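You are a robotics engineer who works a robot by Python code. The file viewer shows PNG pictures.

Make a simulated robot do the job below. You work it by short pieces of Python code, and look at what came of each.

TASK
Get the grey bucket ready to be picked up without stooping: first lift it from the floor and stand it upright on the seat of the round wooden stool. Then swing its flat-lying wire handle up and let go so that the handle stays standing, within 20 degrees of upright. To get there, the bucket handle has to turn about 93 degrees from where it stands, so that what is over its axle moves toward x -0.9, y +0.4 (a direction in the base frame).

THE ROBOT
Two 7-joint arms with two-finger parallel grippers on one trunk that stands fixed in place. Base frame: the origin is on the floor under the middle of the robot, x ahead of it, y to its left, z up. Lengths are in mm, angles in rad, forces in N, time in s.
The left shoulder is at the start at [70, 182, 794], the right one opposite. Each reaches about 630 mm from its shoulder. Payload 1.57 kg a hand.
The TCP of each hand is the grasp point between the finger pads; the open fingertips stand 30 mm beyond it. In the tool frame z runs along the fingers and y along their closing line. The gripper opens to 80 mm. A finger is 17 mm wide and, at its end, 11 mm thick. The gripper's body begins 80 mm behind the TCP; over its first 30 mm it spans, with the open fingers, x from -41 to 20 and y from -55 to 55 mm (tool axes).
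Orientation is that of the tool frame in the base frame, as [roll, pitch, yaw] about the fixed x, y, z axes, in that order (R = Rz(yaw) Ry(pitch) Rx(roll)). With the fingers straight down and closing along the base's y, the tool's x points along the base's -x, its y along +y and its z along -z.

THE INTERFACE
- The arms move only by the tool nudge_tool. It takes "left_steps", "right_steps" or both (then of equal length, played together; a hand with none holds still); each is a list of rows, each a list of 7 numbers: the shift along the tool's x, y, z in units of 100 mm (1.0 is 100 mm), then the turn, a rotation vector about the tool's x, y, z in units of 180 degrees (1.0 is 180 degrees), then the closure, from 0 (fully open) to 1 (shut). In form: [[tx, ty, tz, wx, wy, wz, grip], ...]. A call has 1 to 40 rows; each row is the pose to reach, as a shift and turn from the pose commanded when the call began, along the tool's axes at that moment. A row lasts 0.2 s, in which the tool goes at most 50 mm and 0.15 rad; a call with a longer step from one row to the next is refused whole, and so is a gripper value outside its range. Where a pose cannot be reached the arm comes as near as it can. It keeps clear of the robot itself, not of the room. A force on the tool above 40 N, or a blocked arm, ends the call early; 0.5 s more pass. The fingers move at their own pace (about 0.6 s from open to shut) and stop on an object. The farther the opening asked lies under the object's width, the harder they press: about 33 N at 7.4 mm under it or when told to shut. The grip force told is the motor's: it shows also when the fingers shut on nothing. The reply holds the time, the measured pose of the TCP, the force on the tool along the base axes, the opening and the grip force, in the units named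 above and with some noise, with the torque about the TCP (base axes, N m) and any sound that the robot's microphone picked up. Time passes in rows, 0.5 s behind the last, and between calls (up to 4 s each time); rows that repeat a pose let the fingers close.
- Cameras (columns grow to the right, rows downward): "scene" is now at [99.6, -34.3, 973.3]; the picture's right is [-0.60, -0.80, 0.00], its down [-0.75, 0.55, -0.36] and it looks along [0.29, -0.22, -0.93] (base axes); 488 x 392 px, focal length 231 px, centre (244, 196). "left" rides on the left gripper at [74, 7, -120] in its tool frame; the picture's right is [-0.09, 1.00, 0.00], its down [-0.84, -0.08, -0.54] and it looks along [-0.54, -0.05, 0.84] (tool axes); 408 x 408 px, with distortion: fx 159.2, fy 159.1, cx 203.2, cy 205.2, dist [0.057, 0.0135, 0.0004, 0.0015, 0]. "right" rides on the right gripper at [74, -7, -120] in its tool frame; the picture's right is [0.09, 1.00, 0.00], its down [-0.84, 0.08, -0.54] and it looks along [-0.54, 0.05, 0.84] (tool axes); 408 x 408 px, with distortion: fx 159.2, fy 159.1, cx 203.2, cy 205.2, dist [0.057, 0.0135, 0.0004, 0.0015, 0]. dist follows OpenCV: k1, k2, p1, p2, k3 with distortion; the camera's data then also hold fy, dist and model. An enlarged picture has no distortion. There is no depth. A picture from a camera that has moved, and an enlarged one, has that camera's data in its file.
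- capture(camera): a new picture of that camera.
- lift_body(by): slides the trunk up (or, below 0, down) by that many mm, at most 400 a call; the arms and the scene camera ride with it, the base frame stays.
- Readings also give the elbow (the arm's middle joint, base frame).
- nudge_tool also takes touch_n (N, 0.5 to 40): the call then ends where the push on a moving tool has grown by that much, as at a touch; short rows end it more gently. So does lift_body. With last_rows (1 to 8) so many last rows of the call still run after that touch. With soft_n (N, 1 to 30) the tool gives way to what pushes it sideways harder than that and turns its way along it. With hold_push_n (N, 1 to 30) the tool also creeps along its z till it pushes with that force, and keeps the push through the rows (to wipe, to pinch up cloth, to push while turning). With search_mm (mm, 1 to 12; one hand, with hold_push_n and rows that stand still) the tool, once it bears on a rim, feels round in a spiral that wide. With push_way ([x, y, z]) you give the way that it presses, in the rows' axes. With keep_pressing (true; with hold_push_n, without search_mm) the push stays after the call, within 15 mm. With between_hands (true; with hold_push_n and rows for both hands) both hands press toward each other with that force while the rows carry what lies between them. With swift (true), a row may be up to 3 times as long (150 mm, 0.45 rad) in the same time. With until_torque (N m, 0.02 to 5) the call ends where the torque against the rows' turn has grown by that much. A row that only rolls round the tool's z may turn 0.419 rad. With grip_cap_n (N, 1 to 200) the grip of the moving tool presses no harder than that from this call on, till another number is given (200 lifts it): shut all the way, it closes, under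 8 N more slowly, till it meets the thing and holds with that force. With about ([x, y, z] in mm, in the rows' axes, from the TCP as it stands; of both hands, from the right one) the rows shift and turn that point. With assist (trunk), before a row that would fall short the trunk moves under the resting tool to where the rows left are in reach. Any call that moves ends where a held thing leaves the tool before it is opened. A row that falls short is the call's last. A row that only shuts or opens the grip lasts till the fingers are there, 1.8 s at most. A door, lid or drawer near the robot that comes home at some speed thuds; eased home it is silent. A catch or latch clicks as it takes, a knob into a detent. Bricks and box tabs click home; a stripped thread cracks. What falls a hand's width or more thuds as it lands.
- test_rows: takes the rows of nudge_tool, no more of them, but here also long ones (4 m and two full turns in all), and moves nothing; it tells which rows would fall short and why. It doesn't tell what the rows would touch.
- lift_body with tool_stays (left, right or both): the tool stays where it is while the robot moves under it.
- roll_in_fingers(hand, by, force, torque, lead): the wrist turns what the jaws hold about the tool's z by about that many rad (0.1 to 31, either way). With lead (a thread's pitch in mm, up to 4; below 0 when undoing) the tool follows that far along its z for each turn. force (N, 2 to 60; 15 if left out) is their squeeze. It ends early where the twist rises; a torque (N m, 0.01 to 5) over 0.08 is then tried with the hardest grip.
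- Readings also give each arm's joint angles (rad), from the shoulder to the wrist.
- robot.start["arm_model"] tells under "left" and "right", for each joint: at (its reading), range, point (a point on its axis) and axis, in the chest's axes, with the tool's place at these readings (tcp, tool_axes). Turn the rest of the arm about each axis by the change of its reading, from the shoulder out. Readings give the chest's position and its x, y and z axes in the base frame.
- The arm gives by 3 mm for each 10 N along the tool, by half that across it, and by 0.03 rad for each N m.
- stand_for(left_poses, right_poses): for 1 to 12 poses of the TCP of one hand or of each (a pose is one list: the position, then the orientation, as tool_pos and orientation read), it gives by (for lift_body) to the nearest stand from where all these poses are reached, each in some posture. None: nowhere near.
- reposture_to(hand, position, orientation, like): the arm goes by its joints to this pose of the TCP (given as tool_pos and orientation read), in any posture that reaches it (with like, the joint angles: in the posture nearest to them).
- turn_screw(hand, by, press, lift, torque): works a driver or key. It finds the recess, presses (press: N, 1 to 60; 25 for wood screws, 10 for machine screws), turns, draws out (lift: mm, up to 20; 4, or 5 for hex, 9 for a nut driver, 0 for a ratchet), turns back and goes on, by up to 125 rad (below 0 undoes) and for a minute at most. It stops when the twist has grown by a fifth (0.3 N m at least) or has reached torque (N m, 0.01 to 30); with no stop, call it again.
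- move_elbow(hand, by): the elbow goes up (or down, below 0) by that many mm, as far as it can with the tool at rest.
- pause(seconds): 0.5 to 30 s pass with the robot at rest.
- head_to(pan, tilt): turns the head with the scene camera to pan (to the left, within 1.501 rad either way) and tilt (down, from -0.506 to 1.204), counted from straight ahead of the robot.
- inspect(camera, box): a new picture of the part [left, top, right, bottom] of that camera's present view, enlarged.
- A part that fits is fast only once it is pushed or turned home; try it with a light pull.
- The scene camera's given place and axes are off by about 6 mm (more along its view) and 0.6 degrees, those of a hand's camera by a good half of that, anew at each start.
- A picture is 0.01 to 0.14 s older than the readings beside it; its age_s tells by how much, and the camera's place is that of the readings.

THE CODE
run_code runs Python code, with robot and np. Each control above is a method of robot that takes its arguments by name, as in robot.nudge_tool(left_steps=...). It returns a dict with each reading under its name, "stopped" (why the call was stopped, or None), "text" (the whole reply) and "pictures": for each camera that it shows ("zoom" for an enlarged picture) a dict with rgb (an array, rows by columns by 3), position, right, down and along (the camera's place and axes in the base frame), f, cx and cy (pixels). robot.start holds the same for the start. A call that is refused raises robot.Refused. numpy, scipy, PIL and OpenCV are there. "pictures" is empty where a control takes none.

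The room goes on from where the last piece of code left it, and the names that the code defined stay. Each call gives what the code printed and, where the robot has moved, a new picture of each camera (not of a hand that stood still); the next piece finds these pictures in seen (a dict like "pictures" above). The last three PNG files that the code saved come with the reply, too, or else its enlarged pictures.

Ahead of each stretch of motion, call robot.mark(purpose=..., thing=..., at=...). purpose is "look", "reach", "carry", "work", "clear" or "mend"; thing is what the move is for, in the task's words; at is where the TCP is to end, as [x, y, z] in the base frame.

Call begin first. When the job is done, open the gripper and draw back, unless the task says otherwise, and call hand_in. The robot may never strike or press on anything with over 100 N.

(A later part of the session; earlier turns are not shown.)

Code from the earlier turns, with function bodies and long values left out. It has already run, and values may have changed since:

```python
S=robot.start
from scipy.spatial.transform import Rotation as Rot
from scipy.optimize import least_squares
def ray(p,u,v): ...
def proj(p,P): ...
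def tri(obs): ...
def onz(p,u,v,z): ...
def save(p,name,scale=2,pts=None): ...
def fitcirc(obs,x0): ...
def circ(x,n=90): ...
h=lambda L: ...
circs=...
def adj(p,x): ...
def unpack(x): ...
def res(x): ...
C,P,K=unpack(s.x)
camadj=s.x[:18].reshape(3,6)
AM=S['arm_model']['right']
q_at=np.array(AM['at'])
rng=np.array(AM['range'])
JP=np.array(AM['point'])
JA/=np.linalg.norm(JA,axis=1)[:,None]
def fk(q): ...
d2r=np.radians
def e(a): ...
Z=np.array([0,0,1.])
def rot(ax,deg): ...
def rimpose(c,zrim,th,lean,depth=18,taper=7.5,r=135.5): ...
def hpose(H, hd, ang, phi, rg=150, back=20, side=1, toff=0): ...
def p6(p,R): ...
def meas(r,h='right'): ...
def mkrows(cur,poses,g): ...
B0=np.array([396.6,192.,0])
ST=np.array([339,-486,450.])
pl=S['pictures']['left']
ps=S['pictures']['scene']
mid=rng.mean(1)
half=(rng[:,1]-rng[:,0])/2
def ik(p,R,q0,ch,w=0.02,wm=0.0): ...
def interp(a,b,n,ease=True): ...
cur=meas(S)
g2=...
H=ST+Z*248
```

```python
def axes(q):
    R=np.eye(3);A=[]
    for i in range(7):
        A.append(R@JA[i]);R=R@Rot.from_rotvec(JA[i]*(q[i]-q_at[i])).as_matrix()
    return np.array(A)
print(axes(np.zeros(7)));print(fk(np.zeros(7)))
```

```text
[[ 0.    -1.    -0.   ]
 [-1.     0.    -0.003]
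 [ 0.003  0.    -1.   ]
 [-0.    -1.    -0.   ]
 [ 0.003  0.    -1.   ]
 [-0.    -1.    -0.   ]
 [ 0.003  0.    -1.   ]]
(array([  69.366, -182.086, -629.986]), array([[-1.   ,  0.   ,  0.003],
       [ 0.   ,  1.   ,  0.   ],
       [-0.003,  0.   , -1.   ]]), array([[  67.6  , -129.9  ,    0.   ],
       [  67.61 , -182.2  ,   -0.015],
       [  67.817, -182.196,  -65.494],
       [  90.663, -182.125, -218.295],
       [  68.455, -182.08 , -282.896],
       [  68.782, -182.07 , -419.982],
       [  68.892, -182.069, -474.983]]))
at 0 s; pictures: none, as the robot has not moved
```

```python
_,R0t,P0=fk(np.zeros(7));SH=P0[1];ua=P0[3]-SH;fa=P0[5]-P0[3]
ua=np.array([22.4,0,-218.3]);fa=np.array([-22.4,0,-201.7]);R0t=np.diag([-1.,1,-1])
Ry=lambda a:Rot.from_euler('y',a).as_matrix()
q4s=np.linspace(0.215,2.6,300);ds=np.array([np.linalg.norm(ua+Ry(-a)@fa) for a in q4s])
PSI=np.linspace(-np.pi,np.pi,90,endpoint=False)
wrap=lambda a:(a+np.pi)%(2*np.pi)-np.pi
import warnings;warnings.filterwarnings('ignore')
def allik(p,R,ch):
    w=p-R[:,2]*210-np.array([2.6,.2,ch])-SH;d=np.linalg.norm(w)
    if d>ds[0] or d<ds[-1]:return np.zeros((0,7)),np.zeros((0,3)),np.zeros(0)
    q4=np.interp(-d,-ds,q4s);v=ua+Ry(-q4)@fa
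    Ra=Rot.align_vectors([w/d],[v/d])[0]
    R3=Rot.from_rotvec(PSI[:,None]*w/d)*Ra
    a=-R3.as_euler('YXZ');el=R3.apply(ua)+SH+[2.6,.2,ch]
    Rw=(R3*Rot.from_euler('y',-q4)).inv()*Rot.from_matrix(R@R0t.T)
    b=-Rw.as_euler('ZYZ');out=[]
    for A in(a,wrap(np.c_[a[:,0]+np.pi,np.pi-a[:,1],a[:,2]+np.pi])):
        for Bq in(b,wrap(np.c_[b[:,0]+np.pi,-b[:,1],b[:,2]+np.pi])):
            out.append(np.c_[A,np.full(len(A),q4),Bq])
    Q=np.vstack(out);E=np.vstack([el]*4);m=np.minimum(Q-rng[:,0],rng[:,1]-Q).min(1)
    k=(m>0)&((E[:,1]<-190)|(E[:,0]>220))
    return Q[k],E[k],m[k]
def best(p,R,ch):
    Q,E,m=allik(p,R,ch)
    return (m.max(),Q[m.argmax()]) if len(m) else (-1,None)
print(fk(best(*cur,794.8)[1] if best(*cur,794.8)[0]>0 else q_at)[0], fk(best(*g2,794.8)[1])[0],g2[0])
for hd in range(150,260,10):
    o=[]
    for phi in (20,30,40,50,60,70):
        for sd in(1,-1):
            for ch in(700,795,880,960,1040):
                ms=[best(*hpose(H,hd,a,phi,back=bk,side=sd),ch)[0] for a,bk in((-3,70),(-3,20),(40,20),(90,20),(90,70))]
                o.append((round(min(ms),2),phi,sd,ch))
    o.sort(reverse=True);print(hd,[tuple(map(float,x)) for x in o[:7]])
    m,phi,sd,ch=o[0];print('    ',best(*hpose(H,hd,-3,phi,side=sd),ch)[1],best(*hpose(H,hd,90,phi,side=sd),ch)[1])
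```

```text
[ 422.034 -166.888  -33.187] [ 306.23    91.929 -151.983] [308.372  92.276 642.154]
150 [(0.23, 50.0, 1.0, 1040.0), (0.23, 50.0, -1.0, 1040.0), (0.12, 60.0, 1.0, 880.0), (0.12, 60.0, -1.0, 880.0), (0.09, 60.0, 1.0, 1040.0), (0.09, 60.0, 1.0, 960.0), (0.09, 60.0, -1.0, 1040.0)]
     [-0.304  0.082 -0.112  1.209  1.552  1.531 -2.426] [ 1.133  0.029  0.904  1.    -1.651 -1.548 -1.924]
160 [(0.31, 60.0, 1.0, 1040.0), (0.31, 60.0, -1.0, 1040.0), (0.23, 70.0, 1.0, 960.0), (0.23, 70.0, -1.0, 960.0), (0.21, 70.0, 1.0, 1040.0), (0.21, 70.0, -1.0, 1040.0), (0.14, 50.0, 1.0, 1040.0)]
     [-0.353  0.13  -0.065  1.244 -1.557 -1.472  0.738] [ 0.8    0.036  0.533  1.27  -1.389 -1.594 -2.031]
170 [(0.28, 70.0, 1.0, 1040.0), (0.28, 70.0, -1.0, 1040.0), (0.21, 60.0, 1.0, 1040.0), (0.21, 60.0, -1.0, 1040.0), (0.18, 20.0, 1.0, 1040.0), (0.18, 20.0, -1.0, 1040.0), (0.09, 50.0, 1.0, 1040.0)]
     [-0.38   0.18  -0.013  1.251 -1.523 -1.406  0.761] [ 0.52   0.073  0.334  1.492 -1.285 -1.546 -2.045]
180 [(0.33, 70.0, 1.0, 1040.0), (0.33, 70.0, -1.0, 1040.0), (0.32, 20.0, 1.0, 880.0), (0.32, 20.0, -1.0, 880.0), (0.29, 20.0, 1.0, 960.0), (0.29, 20.0, -1.0, 960.0), (0.27, 30.0, 1.0, 1040.0)]
     [-0.502  0.362 -0.1    1.25  -1.474 -1.332  0.925] [ 0.336  0.132  0.276  1.745 -1.092 -1.516 -2.167]
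190 [(0.4, 20.0, 1.0, 880.0), (0.4, 20.0, -1.0, 880.0), (0.37, 30.0, 1.0, 960.0), (0.37, 30.0, -1.0, 960.0), (0.35, 70.0, 1.0, 1040.0), (0.35, 70.0, -1.0, 1040.0), (0.34, 30.0, 1.0, 880.0)]
     [-0.498  0.314  1.552  1.238 -1.013  1.391 -0.016] [2.405 0.168 1.934 1.03  0.512 1.312 0.334]
200 [(0.46, 40.0, 1.0, 960.0), (0.46, 40.0, -1.0, 960.0), (0.4, 30.0, 1.0, 795.0), (0.39, 30.0, -1.0, 795.0), (0.34, 40.0, 1.0, 880.0), (0.34, 40.0, -1.0, 880.0), (0.34, 30.0, 1.0, 880.0)]
     [-0.43   0.373  1.335  0.829 -0.828  1.267 -0.42 ] [ 0.032  1.976 -0.056  1.9    1.243 -1.416 -1.526]
210 [(0.42, 50.0, 1.0, 880.0), (0.42, 50.0, -1.0, 880.0), (0.41, 40.0, 1.0, 880.0), (0.41, 40.0, -1.0, 880.0), (0.34, 60.0, 1.0, 795.0), (0.34, 60.0, -1.0, 795.0), (0.32, 50.0, 1.0, 795.0)]
     [-0.367  0.36   1.576  1.245 -1.182  1.212  0.063] [ 0.389  2.055 -0.17   2.014  1.225 -1.428 -1.728]
220 [(0.42, 60.0, 1.0, 795.0), (0.42, 60.0, -1.0, 795.0), (0.38, 50.0, 1.0, 795.0), (0.38, 50.0, -1.0, 795.0), (0.37, 70.0, 1.0, 700.0), (0.37, 70.0, -1.0, 700.0), (0.3, 60.0, 1.0, 700.0)]
     [-0.361  0.513  1.657  1.438 -1.361  1.187  0.451] [ 0.666  2.003 -0.104  1.991  1.2   -1.484 -2.056]
230 [(0.47, 60.0, 1.0, 795.0), (0.47, 60.0, -1.0, 795.0), (0.45, 70.0, 1.0, 700.0), (0.45, 70.0, -1.0, 700.0), (0.38, 60.0, 1.0, 700.0), (0.38, 60.0, -1.0, 700.0), (0.21, 70.0, 1.0, 795.0)]
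     [-0.455  0.828  1.569  0.893 -1.117  1.327  0.177] [ 0.955  2.01  -0.342  1.972  1.302 -1.344 -2.301]
240 [(0.53, 70.0, 1.0, 700.0), (0.53, 70.0, -1.0, 700.0), (0.32, 70.0, 1.0, 795.0), (0.32, 70.0, -1.0, 795.0), (-1.0, 70.0, 1.0, 1040.0), (-1.0, 70.0, 1.0, 960.0), (-1.0, 70.0, 1.0, 880.0)]
     [-0.429  1.06   1.71   0.934 -1.321  1.338  0.484] [ 0.86   1.932  0.05   1.704 -1.746  1.366  0.473]
250 [(-1.0, 70.0, 1.0, 1040.0), (-1.0, 70.0, 1.0, 960.0), (-1.0, 70.0, 1.0, 880.0), (-1.0, 70.0, 1.0, 795.0), (-1.0, 70.0, 1.0, 700.0), (-1.0, 70.0, -1.0, 1040.0), (-1.0, 70.0, -1.0, 960.0)]
     None [-0.088  0.219  1.212  2.001  0.963 -1.19   2.482]
at 0 s; pictures: none, as the robot has not moved
```

```python
def hpose2(H,hd,ang,phi,pitch,rg=150,back=20,side=1,toff=0):
    # pitch: rise of the tool's own plane about the grip's axis
    _,R=hpose(H,hd,pitch,phi,side=side)
    u=e(hd)*np.cos(d2r(ang))+Z*np.sin(d2r(ang))
    return H+u*rg+e(hd-90)*toff-R[:,2]*back,R
def dp(path,ch,q0,mm=0.08):
    prevQ=q0[None];cost=np.zeros(1);hist=[]
    for i,(p,R) in enumerate(path):
        Q,E,m=allik(p,R,ch);k=m>mm;Q,E,m=Q[k],E[k],m[k]
        if not len(Q):return 1e3+len(path)-i,None
        D=np.linalg.norm(Q[:,None]-prevQ[None],axis=2);D=D+2*D**2+cost[None]
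        b=D.argmin(1);cost=D.min(1)+0.02/m;hist.append((Q,b,E));prevQ=Q
    j=cost.argmin();out=[]
    for Q,b,E in hist[::-1]:out.append(np.r_[Q[j],E[j]]);j=b[j]
    return cost.min(),np.array(out[::-1])
import time;t0=time.time();o=[]
for hd in (130,145,190,200,210,220,230,240):
  rel=rimpose(ST,710,hd-107.7,15);up=(rel[0]-rel[1][:,2]*80,rel[1])
  for phi in ((-70,-55,-40) if hd<160 else (15,30,45,60,70)):
   for sd in (1,-1):
    for p0 in (0,15):
     for ch in (720,795,870):
      pre=hpose2(H,hd,-3,phi,p0,back=70,side=sd)
      path=[rel,up]+interp(up,pre,8,False)+[hpose2(H,hd,-3+93*s_,phi,p0+(70-p0)*s_,side=sd) for s_ in np.linspace(0,1,5)]+[hpose2(H,hd,90,phi,70,back=90,side=sd)]
      if best(*pre,ch)[0]<0.08:continue
      c,Q=dp(path,ch,np.array([2.3,1.3,-1.9,1.8,-1.4,1.7,.35]))
      o.append((c,hd,phi,sd,p0,ch,Q))
o.sort(key=lambda x:x[0]);print(time.time()-t0)
for x in o[:30]:print(round(x[0],1),x[1:6])
print(o[0][6].round(2))
```

```text
2.3640995025634766
13.6 (220, 45, 1, 15, 870)
14.5 (230, 60, 1, 15, 870)
16.1 (210, 30, 1, 15, 870)
17.9 (230, 60, 1, 15, 795)
18.6 (240, 70, 1, 15, 795)
18.7 (230, 60, 1, 0, 795)
19.7 (240, 70, 1, 0, 795)
20.8 (220, 45, 1, 15, 795)
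22.4 (220, 45, 1, 0, 795)
24.0 (210, 30, 1, 15, 795)
25.4 (230, 70, 1, 0, 795)
25.9 (230, 70, 1, 15, 795)
26.3 (240, 70, 1, 15, 720)
26.5 (230, 60, 1, 15, 720)
26.6 (210, 30, 1, 0, 795)
27.2 (220, 60, 1, 0, 870)
27.7 (230, 60, 1, 0, 720)
27.9 (240, 70, 1, 0, 720)
28.2 (230, 70, 1, 15, 720)
28.9 (240, 70, -1, 0, 720)
29.0 (240, 70, -1, 15, 720)
29.2 (220, 45, 1, 15, 720)
29.5 (230, 70, 1, 0, 720)
30.3 (200, 15, 1, 15, 870)
30.3 (230, 70, -1, 15, 720)
30.4 (230, 60, -1, 15, 720)
30.6 (220, 45, 1, 0, 720)
31.1 (230, 70, -1, 0, 720)
31.2 (190, 15, 1, 15, 870)
31.2 (230, 60, -1, 0, 720)
[[   2.11    1.87   -1.87    2.16   -1.69    1.56   -0.11   35.55 -396.84
   841.71]
 [   2.29    1.81   -1.64    2.13   -1.49    1.93   -0.08   47.99 -399.26
   848.49]
 [   2.35    2.02   -1.62    2.04   -1.49    1.89   -0.14   18.16 -388.64
   817.57]
 [   2.36    2.17   -1.57    1.91   -1.47    1.84   -0.2    -3.46 -374.98
   795.91]
 [   2.37    2.28   -1.54    1.74   -1.43    1.78   -0.24  -17.5  -362.65
   781.52]
 [   2.45    2.34   -1.52    1.56   -1.43    1.79   -0.26  -17.49 -354.04
   765.75]
 [   2.48    2.38   -1.49    1.35   -1.4     1.75   -0.26  -18.94 -349.24
   759.35]
 [   2.52    2.38   -1.45    1.14   -1.38    1.72   -0.25  -15.43 -348.35
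   755.31]
 [   2.53    2.37   -1.41    0.92   -1.34    1.67   -0.23  -13.5  -350.41
   756.9 ]
 [   2.55    2.33   -1.36    0.68   -1.32    1.62   -0.2    -8.58 -355.81
   761.64]
 [   2.73    2.32   -1.5     0.75   -1.4     1.51   -0.16   15.98 -357.15
   749.41]
 [   2.59    2.34   -1.46    1.24   -1.5     1.46    0.17   -2.39 -354.89
   755.98]
 [   2.48    2.24   -1.42    1.57   -1.64    1.47    0.46   -4.69 -367.52
   779.82]
 [   2.33    2.05   -1.39    1.79   -1.78    1.52    0.73    8.56 -385.9
   817.24]
 [   2.09    1.79   -1.33    1.91   -1.91    1.61    0.98   44.51 -399.76
   861.29]
 [   2.01    1.74   -0.94    1.97   -1.8     1.91    1.     46.67 -400.15
   873.54]]
at 0 s; pictures: none, as the robot has not moved
```

```python
def mkrows(cur,poses,g):
    p0,R0=cur;g=np.broadcast_to(g,len(poses));rows=[];last=np.zeros(3)
    for (p,R),gi in zip(poses,g):
        rv=Rot.from_matrix(R0.T@R).as_rotvec();n=np.linalg.norm(rv)
        if n>1e-6:
            alt=rv*(1-2*np.pi/n)
            if np.linalg.norm(alt-last)<np.linalg.norm(rv-last):rv=alt
        last=rv;rows.append(list(map(float,np.r_[R0.T@(p-p0)/100,rv/np.pi,gi])))
    return rows
G=rimpose(B0,260,-131.5,12)
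pre=(G[0]-G[1][:,2]*100+Z*400,G[1]);g2=(G[0]+Z*400,G[1])
def carry(hd,lean,z0,z1,n,ease=False):
    D=hd-360+23.8;cp=[];sh=np.array([70,-182,0])
    a0=np.degrees(np.arctan2(*(B0-sh)[1::-1]));a1=np.degrees(np.arctan2(*(ST-sh)[1::-1]))
    r0=np.hypot(*(B0-sh)[:2]);r1=np.hypot(*(ST-sh)[:2])
    for s_ in np.linspace(0,1,n+1)[1:]:
        c=sh+e(a0+(a1-a0)*s_)*(r0+(r1-r0)*s_)
        cp.append(rimpose(c,z0+(z1-z0)*min(1,s_*3),-131.5+D*s_,lean))
    return cp
for hd,phi in((215,40),(220,45),(220,50),(225,52),(230,60)):
  for p0 in(0,10):
   for dz in(0,50):
    rel=rimpose(ST,710,hd-107.7,12);up=(rel[0]-rel[1][:,2]*80,rel[1]);hp=hpose2(H,hd,-3,phi,p0,back=70)
    tail=[rel,up]+interp(up,hp,8,False)+[hpose2(H,hd,-3+93*s_,phi,p0+(75-p0)*s_) for s_ in np.linspace(0,1,5)]+[hpose2(H,hd,90,phi,75,back=90)]
    path=interp(cur,pre,4,False)+[g2]+carry(hd,12,660,750-dz,8)+[(p-Z*dz,R) for p,R in tail]
    print(hd,phi,p0,dz,len(path),robot.test_rows(right_steps=mkrows(cur,path,0.3))['text'])
```

```text
215 40 0 0 29 right hand would fall short: row 15, 16, 17, 18, 19 (row 15: joint 1, 6 at its end (1 is at the shoulder); short by 37.0 mm and 0.0 rad; another posture of the arm reaches the last pose; with assist the robot looks for a place from which the rows are in reach)
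215 40 0 50 29 right hand would fall short: row 29 (row 29: joint 6 at its end (1 is at the shoulder); short by 32.0 mm and 0.0 rad; another posture of the arm reaches the last pose; with assist the robot looks for a place from which the rows are in reach)
215 40 10 0 29 right hand would fall short: row 15, 16, 17, 18, 19, 29 (row 15: joint 1, 6 at its end (1 is at the shoulder); short by 37.0 mm and 0.0 rad; another posture of the arm reaches the last pose; with assist the robot looks for a place from which the rows are in reach)
215 40 10 50 29 right hand would fall short: row 29 (row 29: joint 1, 6 at its end (1 is at the shoulder); short by 24.0 mm and 0.0 rad; another posture of the arm reaches the last pose; with assist the robot looks for a place from which the rows are in reach)
220 45 0 0 29 right hand would fall short: row 13, 15 (row 13: joint 6 at its end (1 is at the shoulder); short by 5.0 mm and 0.017 rad; another posture of the arm reaches the last pose; with assist the robot looks for a place from which the rows are in reach)
220 45 0 50 29 right hand would fall short: row 23 (row 23: the arm is stretched; short by 10.0 mm and 0.07 rad; another posture of the arm reaches the last pose; with assist the robot looks for a place from which the rows are in reach)
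220 45 10 0 29 right hand would fall short: row 13, 15 (row 13: joint 6 at its end (1 is at the shoulder); short by 5.0 mm and 0.017 rad; another posture of the arm reaches the last pose; with assist the robot looks for a place from which the rows are in reach)
220 45 10 50 29 every row is in reach
220 50 0 0 29 right hand would fall short: row 13, 15 (row 13: joint 6 at its end (1 is at the shoulder); short by 5.0 mm and 0.017 rad; another posture of the arm reaches the last pose; with assist the robot looks for a place from which the rows are in reach)
220 50 0 50 29 every row is in reach
220 50 10 0 29 right hand would fall short: row 13, 15 (row 13: joint 6 at its end (1 is at the shoulder); short by 5.0 mm and 0.017 rad; another posture of the arm reaches the last pose; with assist the robot looks for a place from which the rows are in reach)
220 50 10 50 29 every row is in reach
225 52 0 0 29 right hand would fall short: row 13 (row 13: joint 6 at its end (1 is at the shoulder); short by 16.0 mm and 0.07 rad; another posture of the arm reaches the last pose; with assist the robot looks for a place from which the rows are in reach)
225 52 0 50 29 every row is in reach
225 52 10 0 29 right hand would fall short: row 13 (row 13: joint 6 at its end (1 is at the shoulder); short by 16.0 mm and 0.07 rad; another posture of the arm reaches the last pose; with assist the robot looks for a place from which the rows are in reach)
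225 52 10 50 29 every row is in reach
230 60 0 0 29 every row is in reach
230 60 0 50 29 every row is in reach
230 60 10 0 29 every row is in reach
230 60 10 50 29 every row is in reach
at 0 s; pictures: scene
```

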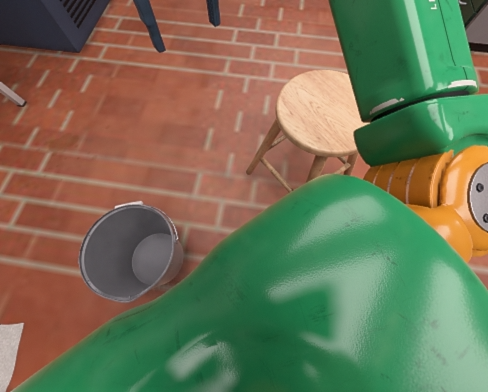

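```python
def short(r):
    print({k:r[k] for k in r if k.startswith('right') or k in('t','stopped','chest position')})
    ex=[l for l in r['text'].split('\n') if not l.startswith(('left_','right_','t:','chest','trunk','head'))]
    if ex:print(ex)
def go(poses,g,**kw):
    global cur,last
    rows=mkrows(cur,poses,g)
    t=robot.test_rows(right_steps=rows)['text']
    if 'every row' not in t:raise RuntimeError(t)
    last=robot.nudge_tool(right_steps=rows,**kw);short(last)
    cur=poses[-1] if not last['stopped'] else meas(last)
    m=meas(last);print('off',m[0]-poses[-1][0],np.degrees(Rot.from_matrix(m[1]@poses[-1][1].T).as_rotvec()))
    return last
G=rimpose(B0,260,-131.5,12)
pre=(G[0]-G[1][:,2]*105+Z*330,G[1])
path=interp(cur,pre,11)
print(robot.test_rows(right_steps=mkrows(cur,path+[(G[0]+Z*330,G[1])],.3))['text'])
robot.mark(purpose='reach',thing='grey bucket',at=list(map(float,G[0])))
go(path,np.linspace(0.03,0.3,11))
last=robot.lift_body(by=-330);short(last)
cur=(cur[0]-Z*330,cur[1]);print(cur[0])
```

```text
every row is in reach
{'stopped': None, 't': 3.6, 'right_tool_pos': [313.8, 66.2, 675.3], 'right_orientation': [3.009, -0.207, 2.445], 'right_force': [0.8, -0.6, -0.2], 'right_wrist_torque': [0.06, -0.04, -0.02], 'right_grip_width': 54.9, 'right_grasp_force': 0.0, 'right_joint angles': [1.97, 0.087, -1.67, 1.517, -1.058, 1.316, -1.045], 'right_elbow': [274.4, -177.9, 878.9], "right joints allow a turn about the tool's z of": [4.712, -1.92], 'chest position': [1.3, 0.1, 793.4]}
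["right joints allow a turn about the tool's z of: [4.712, -1.92]"]
off [-2.039 -1.57   1.319] [-0.074  0.016  0.013]
{'stopped': None, 't': 8.3, 'right_tool_pos': [314.1, 66.5, 345.1], 'right_orientation': [3.009, -0.207, 2.445], 'right_force': [0.0, -0.4, -0.9], 'right_wrist_torque': [-0.05, -0.03, 0.01], 'right_grip_width': 54.9, 'right_grasp_force': 0.0, 'right_joint angles': [1.976, 0.084, -1.676, 1.513, -1.051, 1.311, -1.049], 'right_elbow': [275.8, -179.6, 546.4], 'chest position': [1.5, 1.0, 464.8]}
[315.839  67.77  343.981]
at 8 s; pictures: scene, right, left
```

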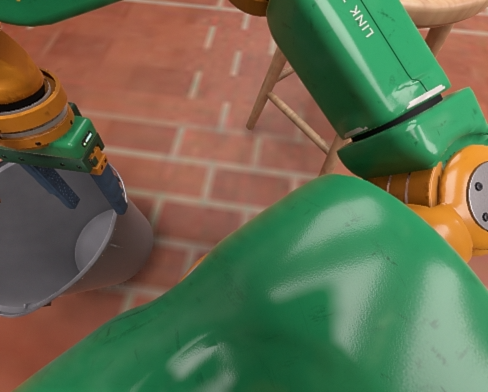

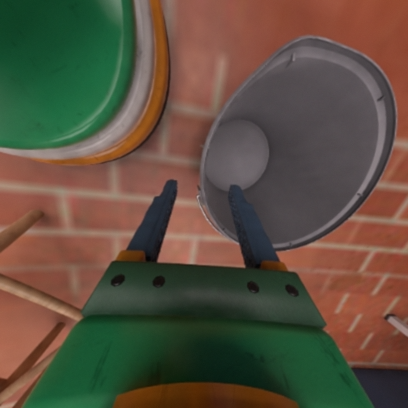

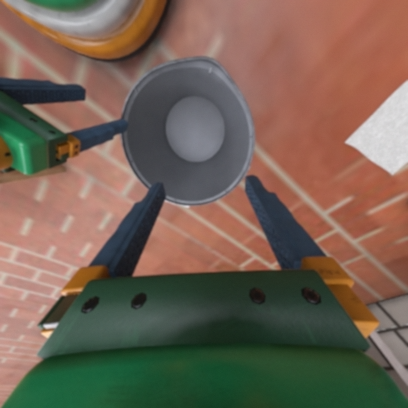

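```python
A_r=robot.inspect(camera='right',box=[150,110,270,240])['pictures']['zoom']
A_l=robot.inspect(camera='left',box=[105,50,270,215])['pictures']['zoom']
A_s=robot.inspect(camera='scene',box=[0,110,170,280])['pictures']['zoom']
A_r2=robot.inspect(camera='right',box=[190,30,400,255])['pictures']['zoom']
ov=[(circ(K['rim'],120),'red'),(np.array([P[n] for n in P if n[:3] in('rib','piv')]),'yellow'),(np.array([G[0],G[0]+G[1][:,2]*30]),'cyan')]
m=meas(last)
ov+=[(np.array([m[0]+m[1]@[x,y,z] for x in(-8.5,8.5) for y in(-27.5,27.5) for z in(0,15,30)]),'lime')]
save(A_r,'a.png',2,ov);save(A_l,'b.png',2,ov);save(A_s,'c.png',2,ov)
```

```text
at 8 s; pictures: a.png, b.png, c.png
```

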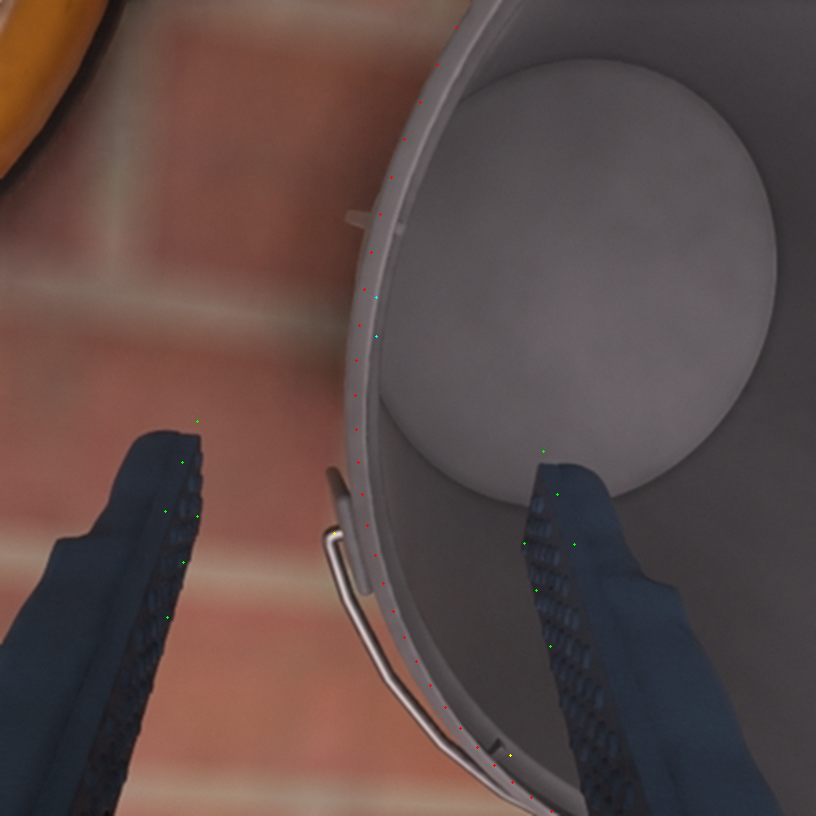

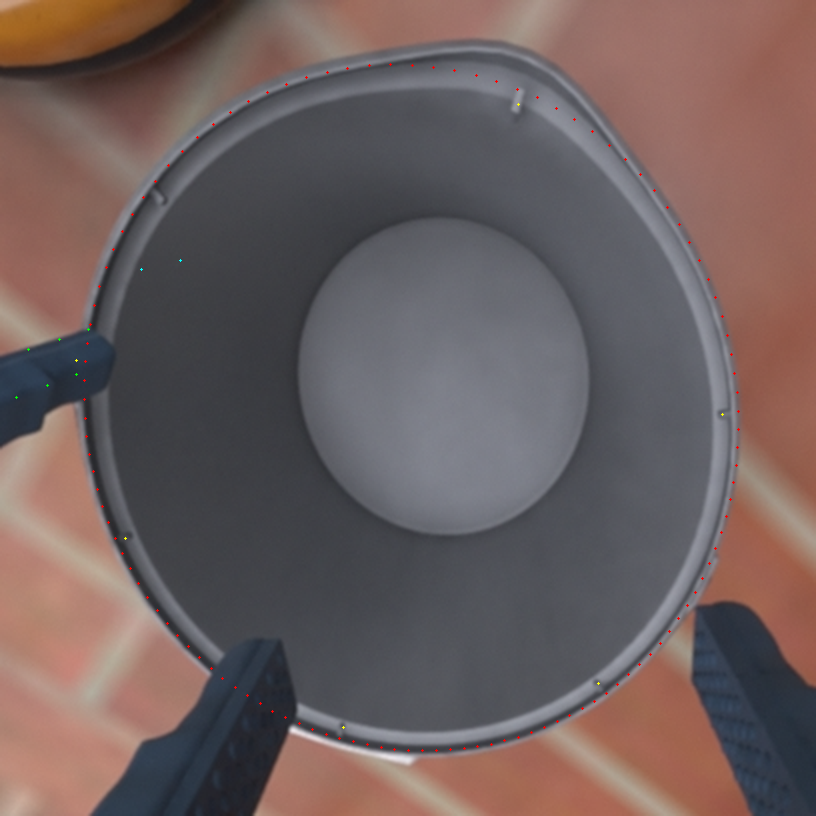

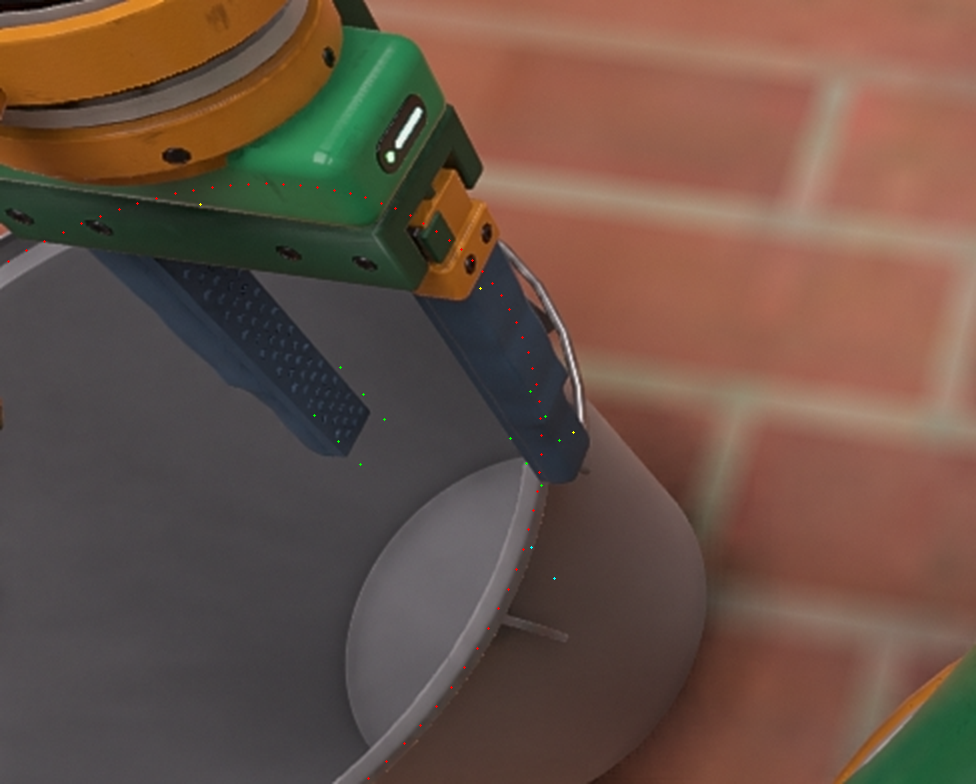

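```python
G=rimpose(B0,260,-131,12,depth=20,r=135.5)
robot.mark(purpose='reach',thing='grey bucket',at=list(map(float,G[0])))
path=interp(cur,G,7)+[G]*2
go(path,[.3]*4+[.35,.42,.5,1,1]);
```

```text
{'stopped': None, 't': 11.4, 'right_tool_pos': [308.2, 90.7, 239.7], 'right_orientation': [3.025, -0.212, 2.446], 'right_force': [0.0, -0.5, 0.3], 'right_mean force': [-0.42, -0.11, 0.01], 'right_wrist_torque': [-0.36, 0.41, 0.0], 'right_grip_width': 15.6, 'right_grasp_force': 32.5, 'right_joint angles': [1.738, -0.051, -1.854, 1.482, -1.255, 1.087, -0.998], 'right_elbow': [287.4, -150.8, 490.8], "right joints allow a turn about the tool's z of": [4.363, -1.92], 'chest position': [1.7, 1.2, 464.7]}
["right joints allow a turn about the tool's z of: [4.363, -1.92]"]
off [-1.217 -1.007 -0.471] [-0.582  0.808 -0.239]
at 11 s; pictures: scene, right
```

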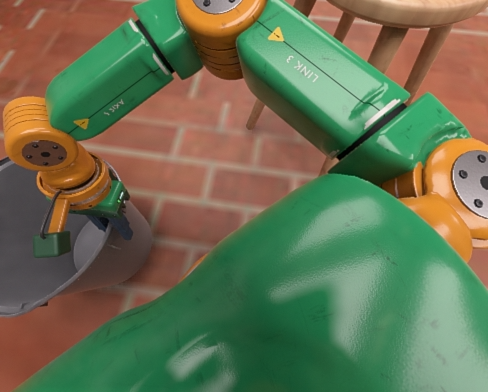

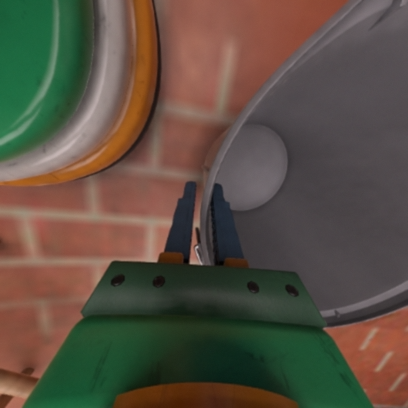

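```python
B_r=robot.inspect(camera='right',box=[155,170,255,275])['pictures']['zoom']
B_l=robot.inspect(camera='left',box=[95,50,270,215])['pictures']['zoom']
B_s=robot.inspect(camera='scene',box=[70,180,160,270])['pictures']['zoom']
R_grasp=seen['right']
save(B_r,'a.png',2,ov[:2]);save(B_l,'b.png',2,ov[:2]);save(B_s,'c.png',2)
```

```text
at 11 s; pictures: a.png, b.png, c.png
```

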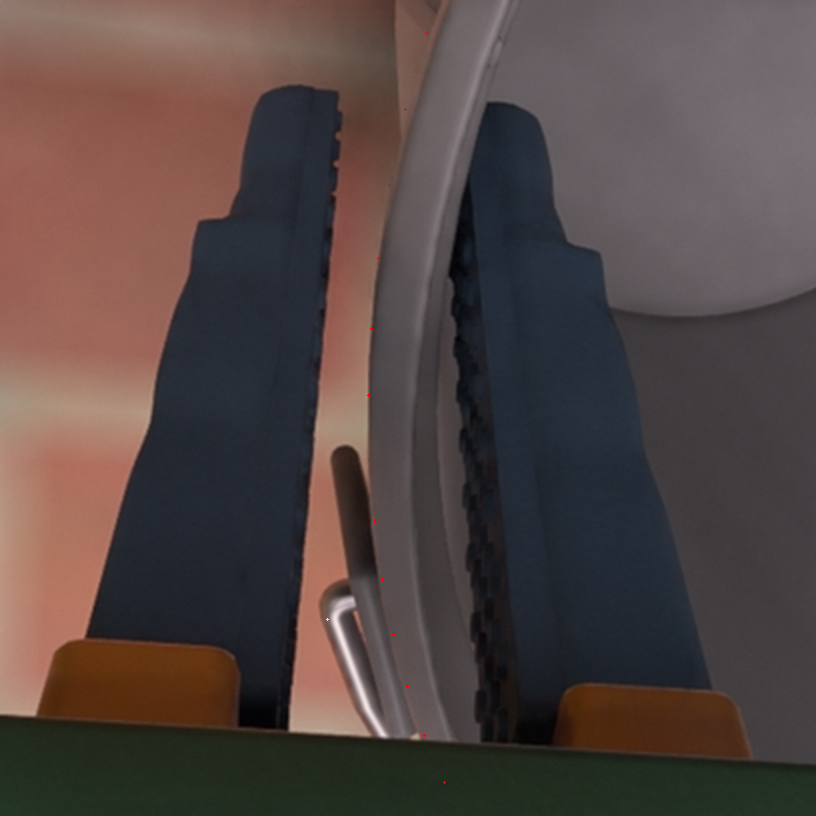

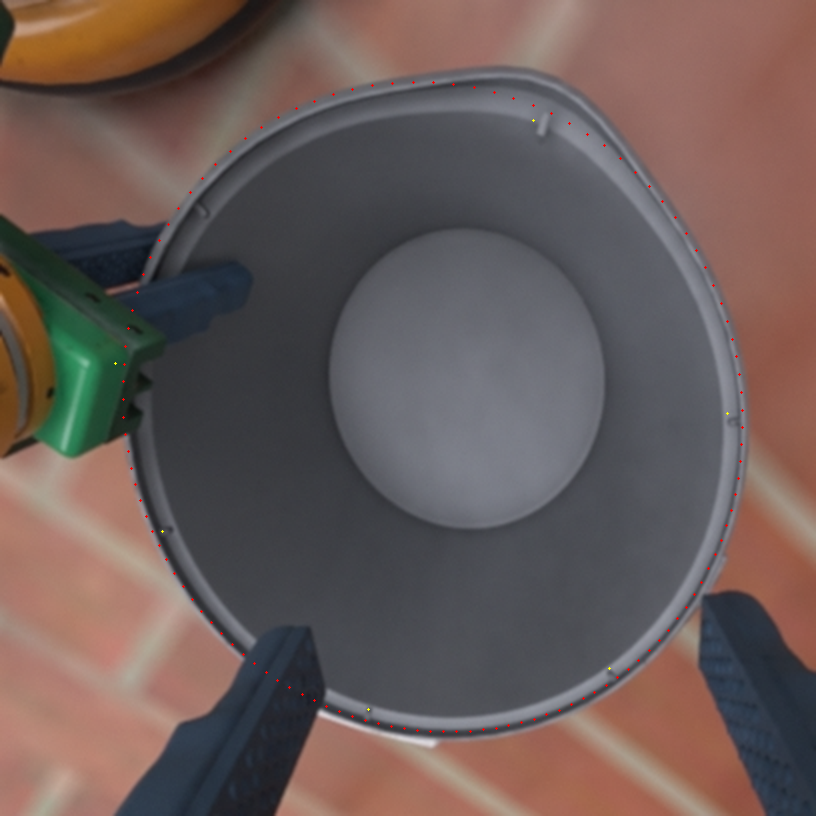

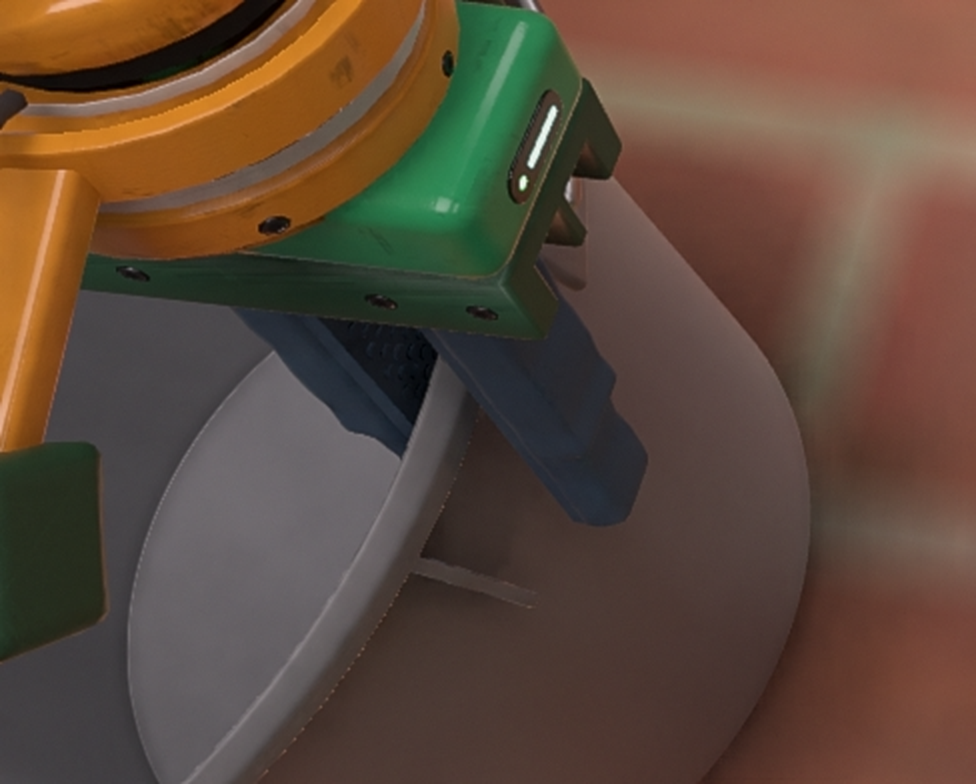

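```python
G_meas=meas(last)
rel=rimpose(ST,710,222-107.2,12,depth=20)
robot.mark(purpose='carry',thing='grey bucket',at=list(map(float,rel[0])))
last=robot.lift_body(by=80);short(last)
cur=(cur[0]+Z*80,cur[1])
```

```text
{'stopped': None, 't': 12.9, 'right_tool_pos': [307.0, 90.4, 320.6], 'right_orientation': [3.014, -0.209, 2.453], 'right_force': [-0.4, 0.4, -3.8], 'right_wrist_torque': [-0.29, 0.44, 0.02], 'right_grip_width': 15.7, 'right_grasp_force': 33.0, 'right_joint angles': [1.758, -0.04, -1.868, 1.51, -1.251, 1.059, -0.99], 'right_elbow': [288.0, -152.7, 575.0], 'chest position': [2.8, -0.3, 544.5]}
at 13 s; pictures: scene, right, left
```

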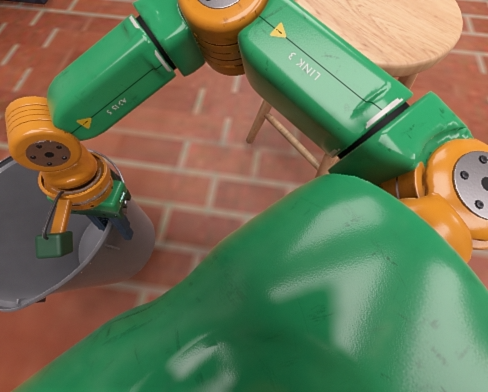

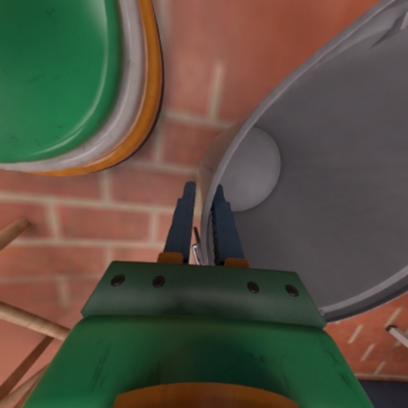

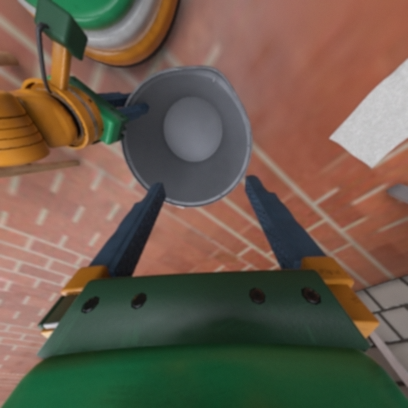

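```python
S_mid=seen['scene']
last=robot.lift_body(by=320);short(last)
cur=(cur[0]+Z*320,cur[1])
C_l=robot.inspect(camera='left',box=[105,55,265,215])['pictures']['zoom']
C_r=robot.capture(camera='right')['pictures']['right']
C_s=robot.capture(camera='scene')['pictures']['scene']
save(C_l,'a.png');save(C_r,'b.png');save(C_s,'c.png')
```

```text
{'stopped': None, 't': 17.4, 'right_tool_pos': [307.9, 90.4, 640.0], 'right_orientation': [3.008, -0.204, 2.454], 'right_force': [0.1, -0.8, -3.8], 'right_wrist_torque': [-0.34, 0.44, -0.02], 'right_grip_width': 15.7, 'right_grasp_force': 32.6, 'right_joint angles': [1.759, -0.037, -1.868, 1.524, -1.262, 1.052, -0.979], 'right_elbow': [286.7, -153.7, 898.1], 'chest position': [2.8, 2.3, 864.2]}
at 17 s; pictures: scene, right, left, a.png, b.png, c.png
```

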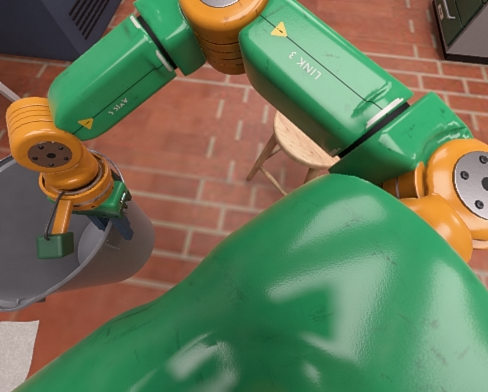

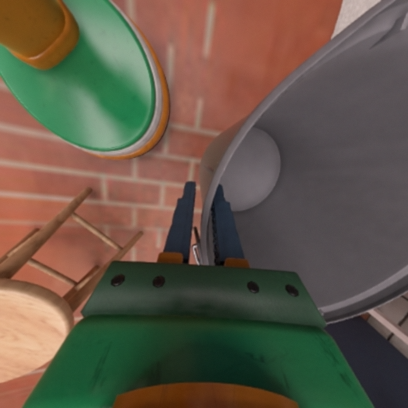

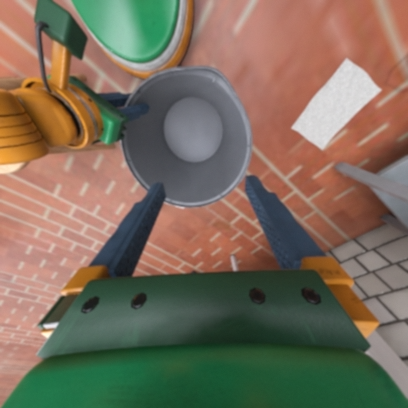

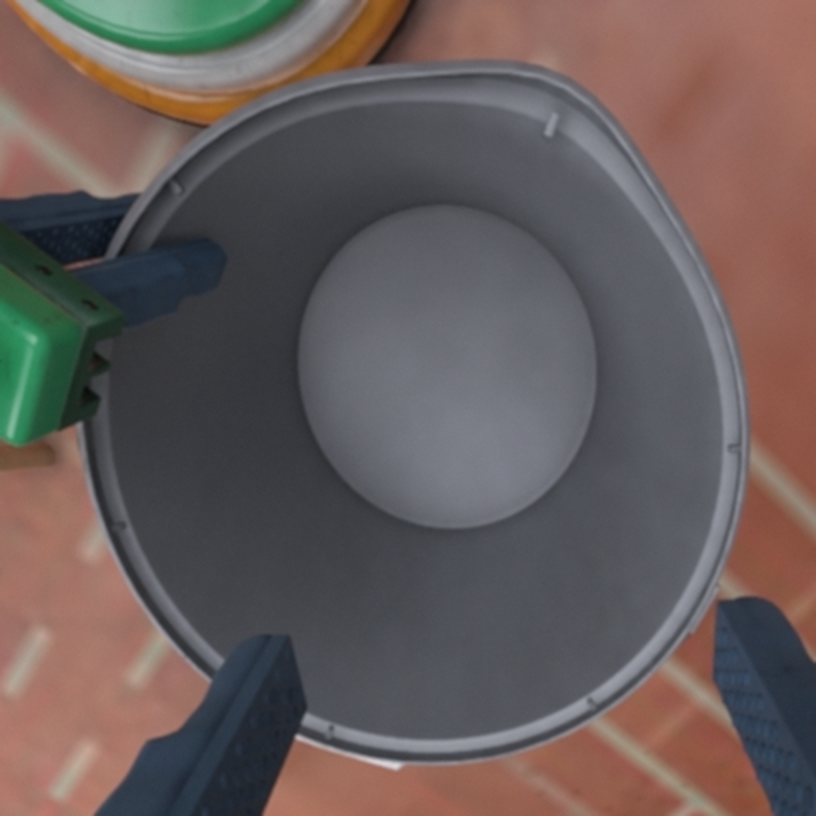

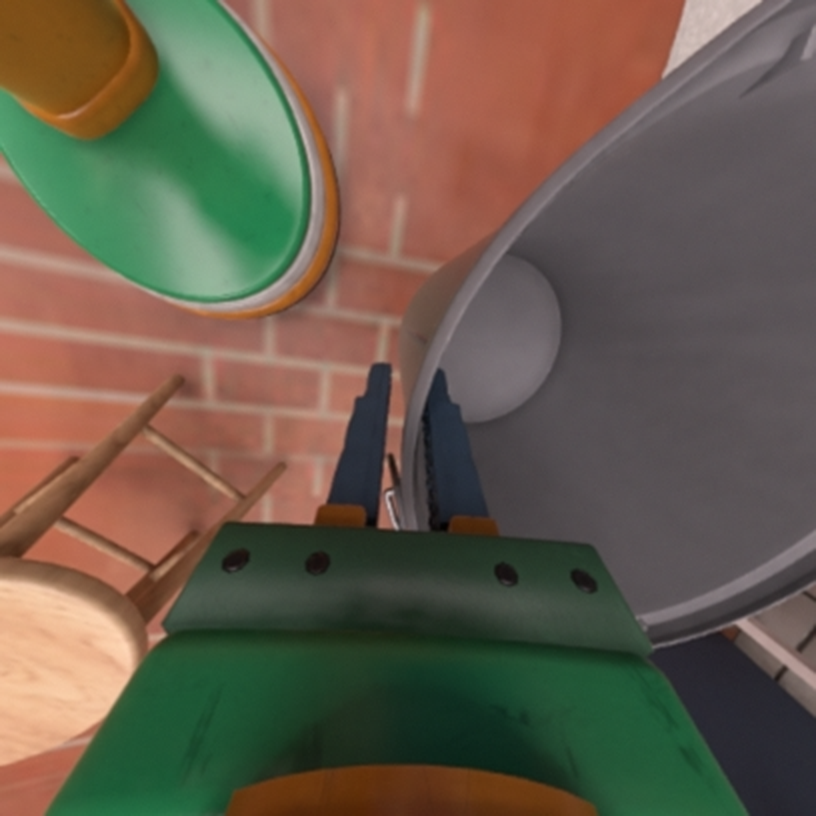

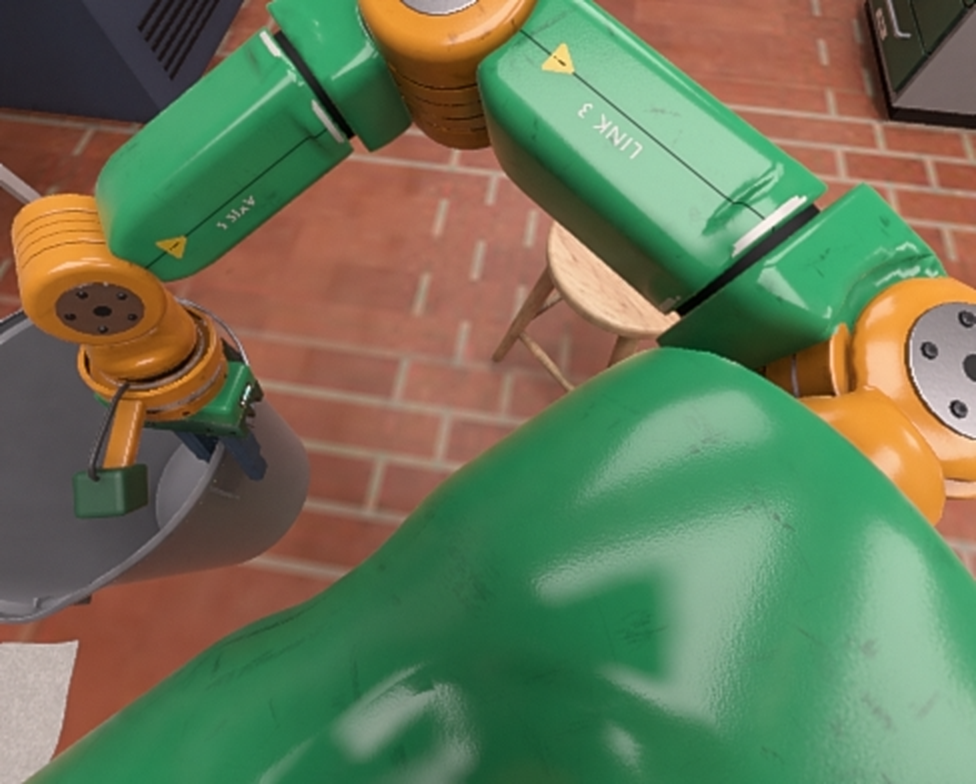

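```python
def camfix(p,j):
    p0=S['pictures'][['scene','left','right'][j]]
    M=np.c_[p['right'],p['down'],p['along']]@np.c_[p0['right'],p0['down'],p0['along']].T
    return adj(p,np.r_[M@camadj[j,:3],M@camadj[j,3:]])
Al=camfix(A_l,1);Cl=camfix(C_l,1)
ribs=np.array([onz(Al,u/2,v/2,255) for u,v in[(518,100),(725,413),(600,686),(342,729),(122,538),(158,196)]])-B0
print(ribs,ribs.mean(0),np.hypot(ribs[:,0],ribs[:,1]))
print(fitcirc([(Al,h([(298,376),(443,217),(589,376),(445,535),(340,262),(546,488)])),(C['s'][0],h(circs['bot'][0][2])),(C['r'][0],h(circs['bot'][2][2]))],[396,192,5,101]))
ribpx=[(551,125),(733,448),(592,704),(331,732),(119,526),(177,186)]
def oncirc(p,u,v,c,R,z,r):
    o,d=ray(p,u,v);o=R.T@(o-c);d=R.T@d;Q=o+d*(z-o[2])/d[2];return np.hypot(Q[0],Q[1])-r
def f(x):
    c=x[:3];R=Rot.from_rotvec(x[3:]).as_matrix()
    r=list((proj(Cl,ribs@R.T+c)-np.array(ribpx)/2).ravel())
    r+=[oncirc(Cl,u,v,c,R,4.8,101.5) for u,v in h([(298,366),(447,205),(597,366),(450,528),(340,252),(553,481)])]
    r+=[oncirc(C_r,u,v,c,R,4.8,101.5)/3 for u,v in h([(510,255),(545,280),(561,325),(540,385),(480,421)])]
    return r
s=least_squares(f,np.r_[B0+Z*400,0,0,0]);print(s.x[:3],np.degrees(s.x[3:]),s.fun.round(1))
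Bc,BR=s.x[:3],Rot.from_rotvec(s.x[3:]).as_matrix()
ovs=[(circ([339,-486,450,145]),'red'),(circ([339,-486,420,145]),'blue')]
save(camfix(S_mid,0),'a.png',2,ovs)
D_r=robot.inspect(camera='right',box=[0,180,160,390])['pictures']['zoom']
save(D_r,'b.png',2,ovs+[(np.array([P['foot1'],P['foot2']]),'lime')])
```

```text
[[-126.79    52.555  255.   ]
 [ -16.311  132.367  255.   ]
 [ 108.923   78.46   255.   ]
 [ 122.95   -57.088  255.   ]
 [  13.467 -139.089  255.   ]
 [-111.101  -82.757  255.   ]] [ -1.477  -2.592 255.   ] [137.251 133.369 134.239 135.557 139.739 138.536]
(array([395.429, 190.276,  10.563, 100.648]), array([ 0.1,  0.6,  0.6,  0.4, -0. , -1.5,  0.5,  1.2, -0.8, -0.9,  0.7,
       -0.2,  0.2,  0. , -0.6, -1.2,  0.4,  1. , -0.5]))
[398.247 184.488 396.138] [-1.145  1.695 -4.351] [ 0.5  0.7 -0.1 -0.6  0.2 -1.1  0.1 -1.  -1.5  0.5  0.3  0.4  0.1  0.7
  1.6  0.4 -0.3 -0.6 -1.6 -2.1 -1.3 -0.6  0.1]
at 17 s; pictures: a.png, b.png
```

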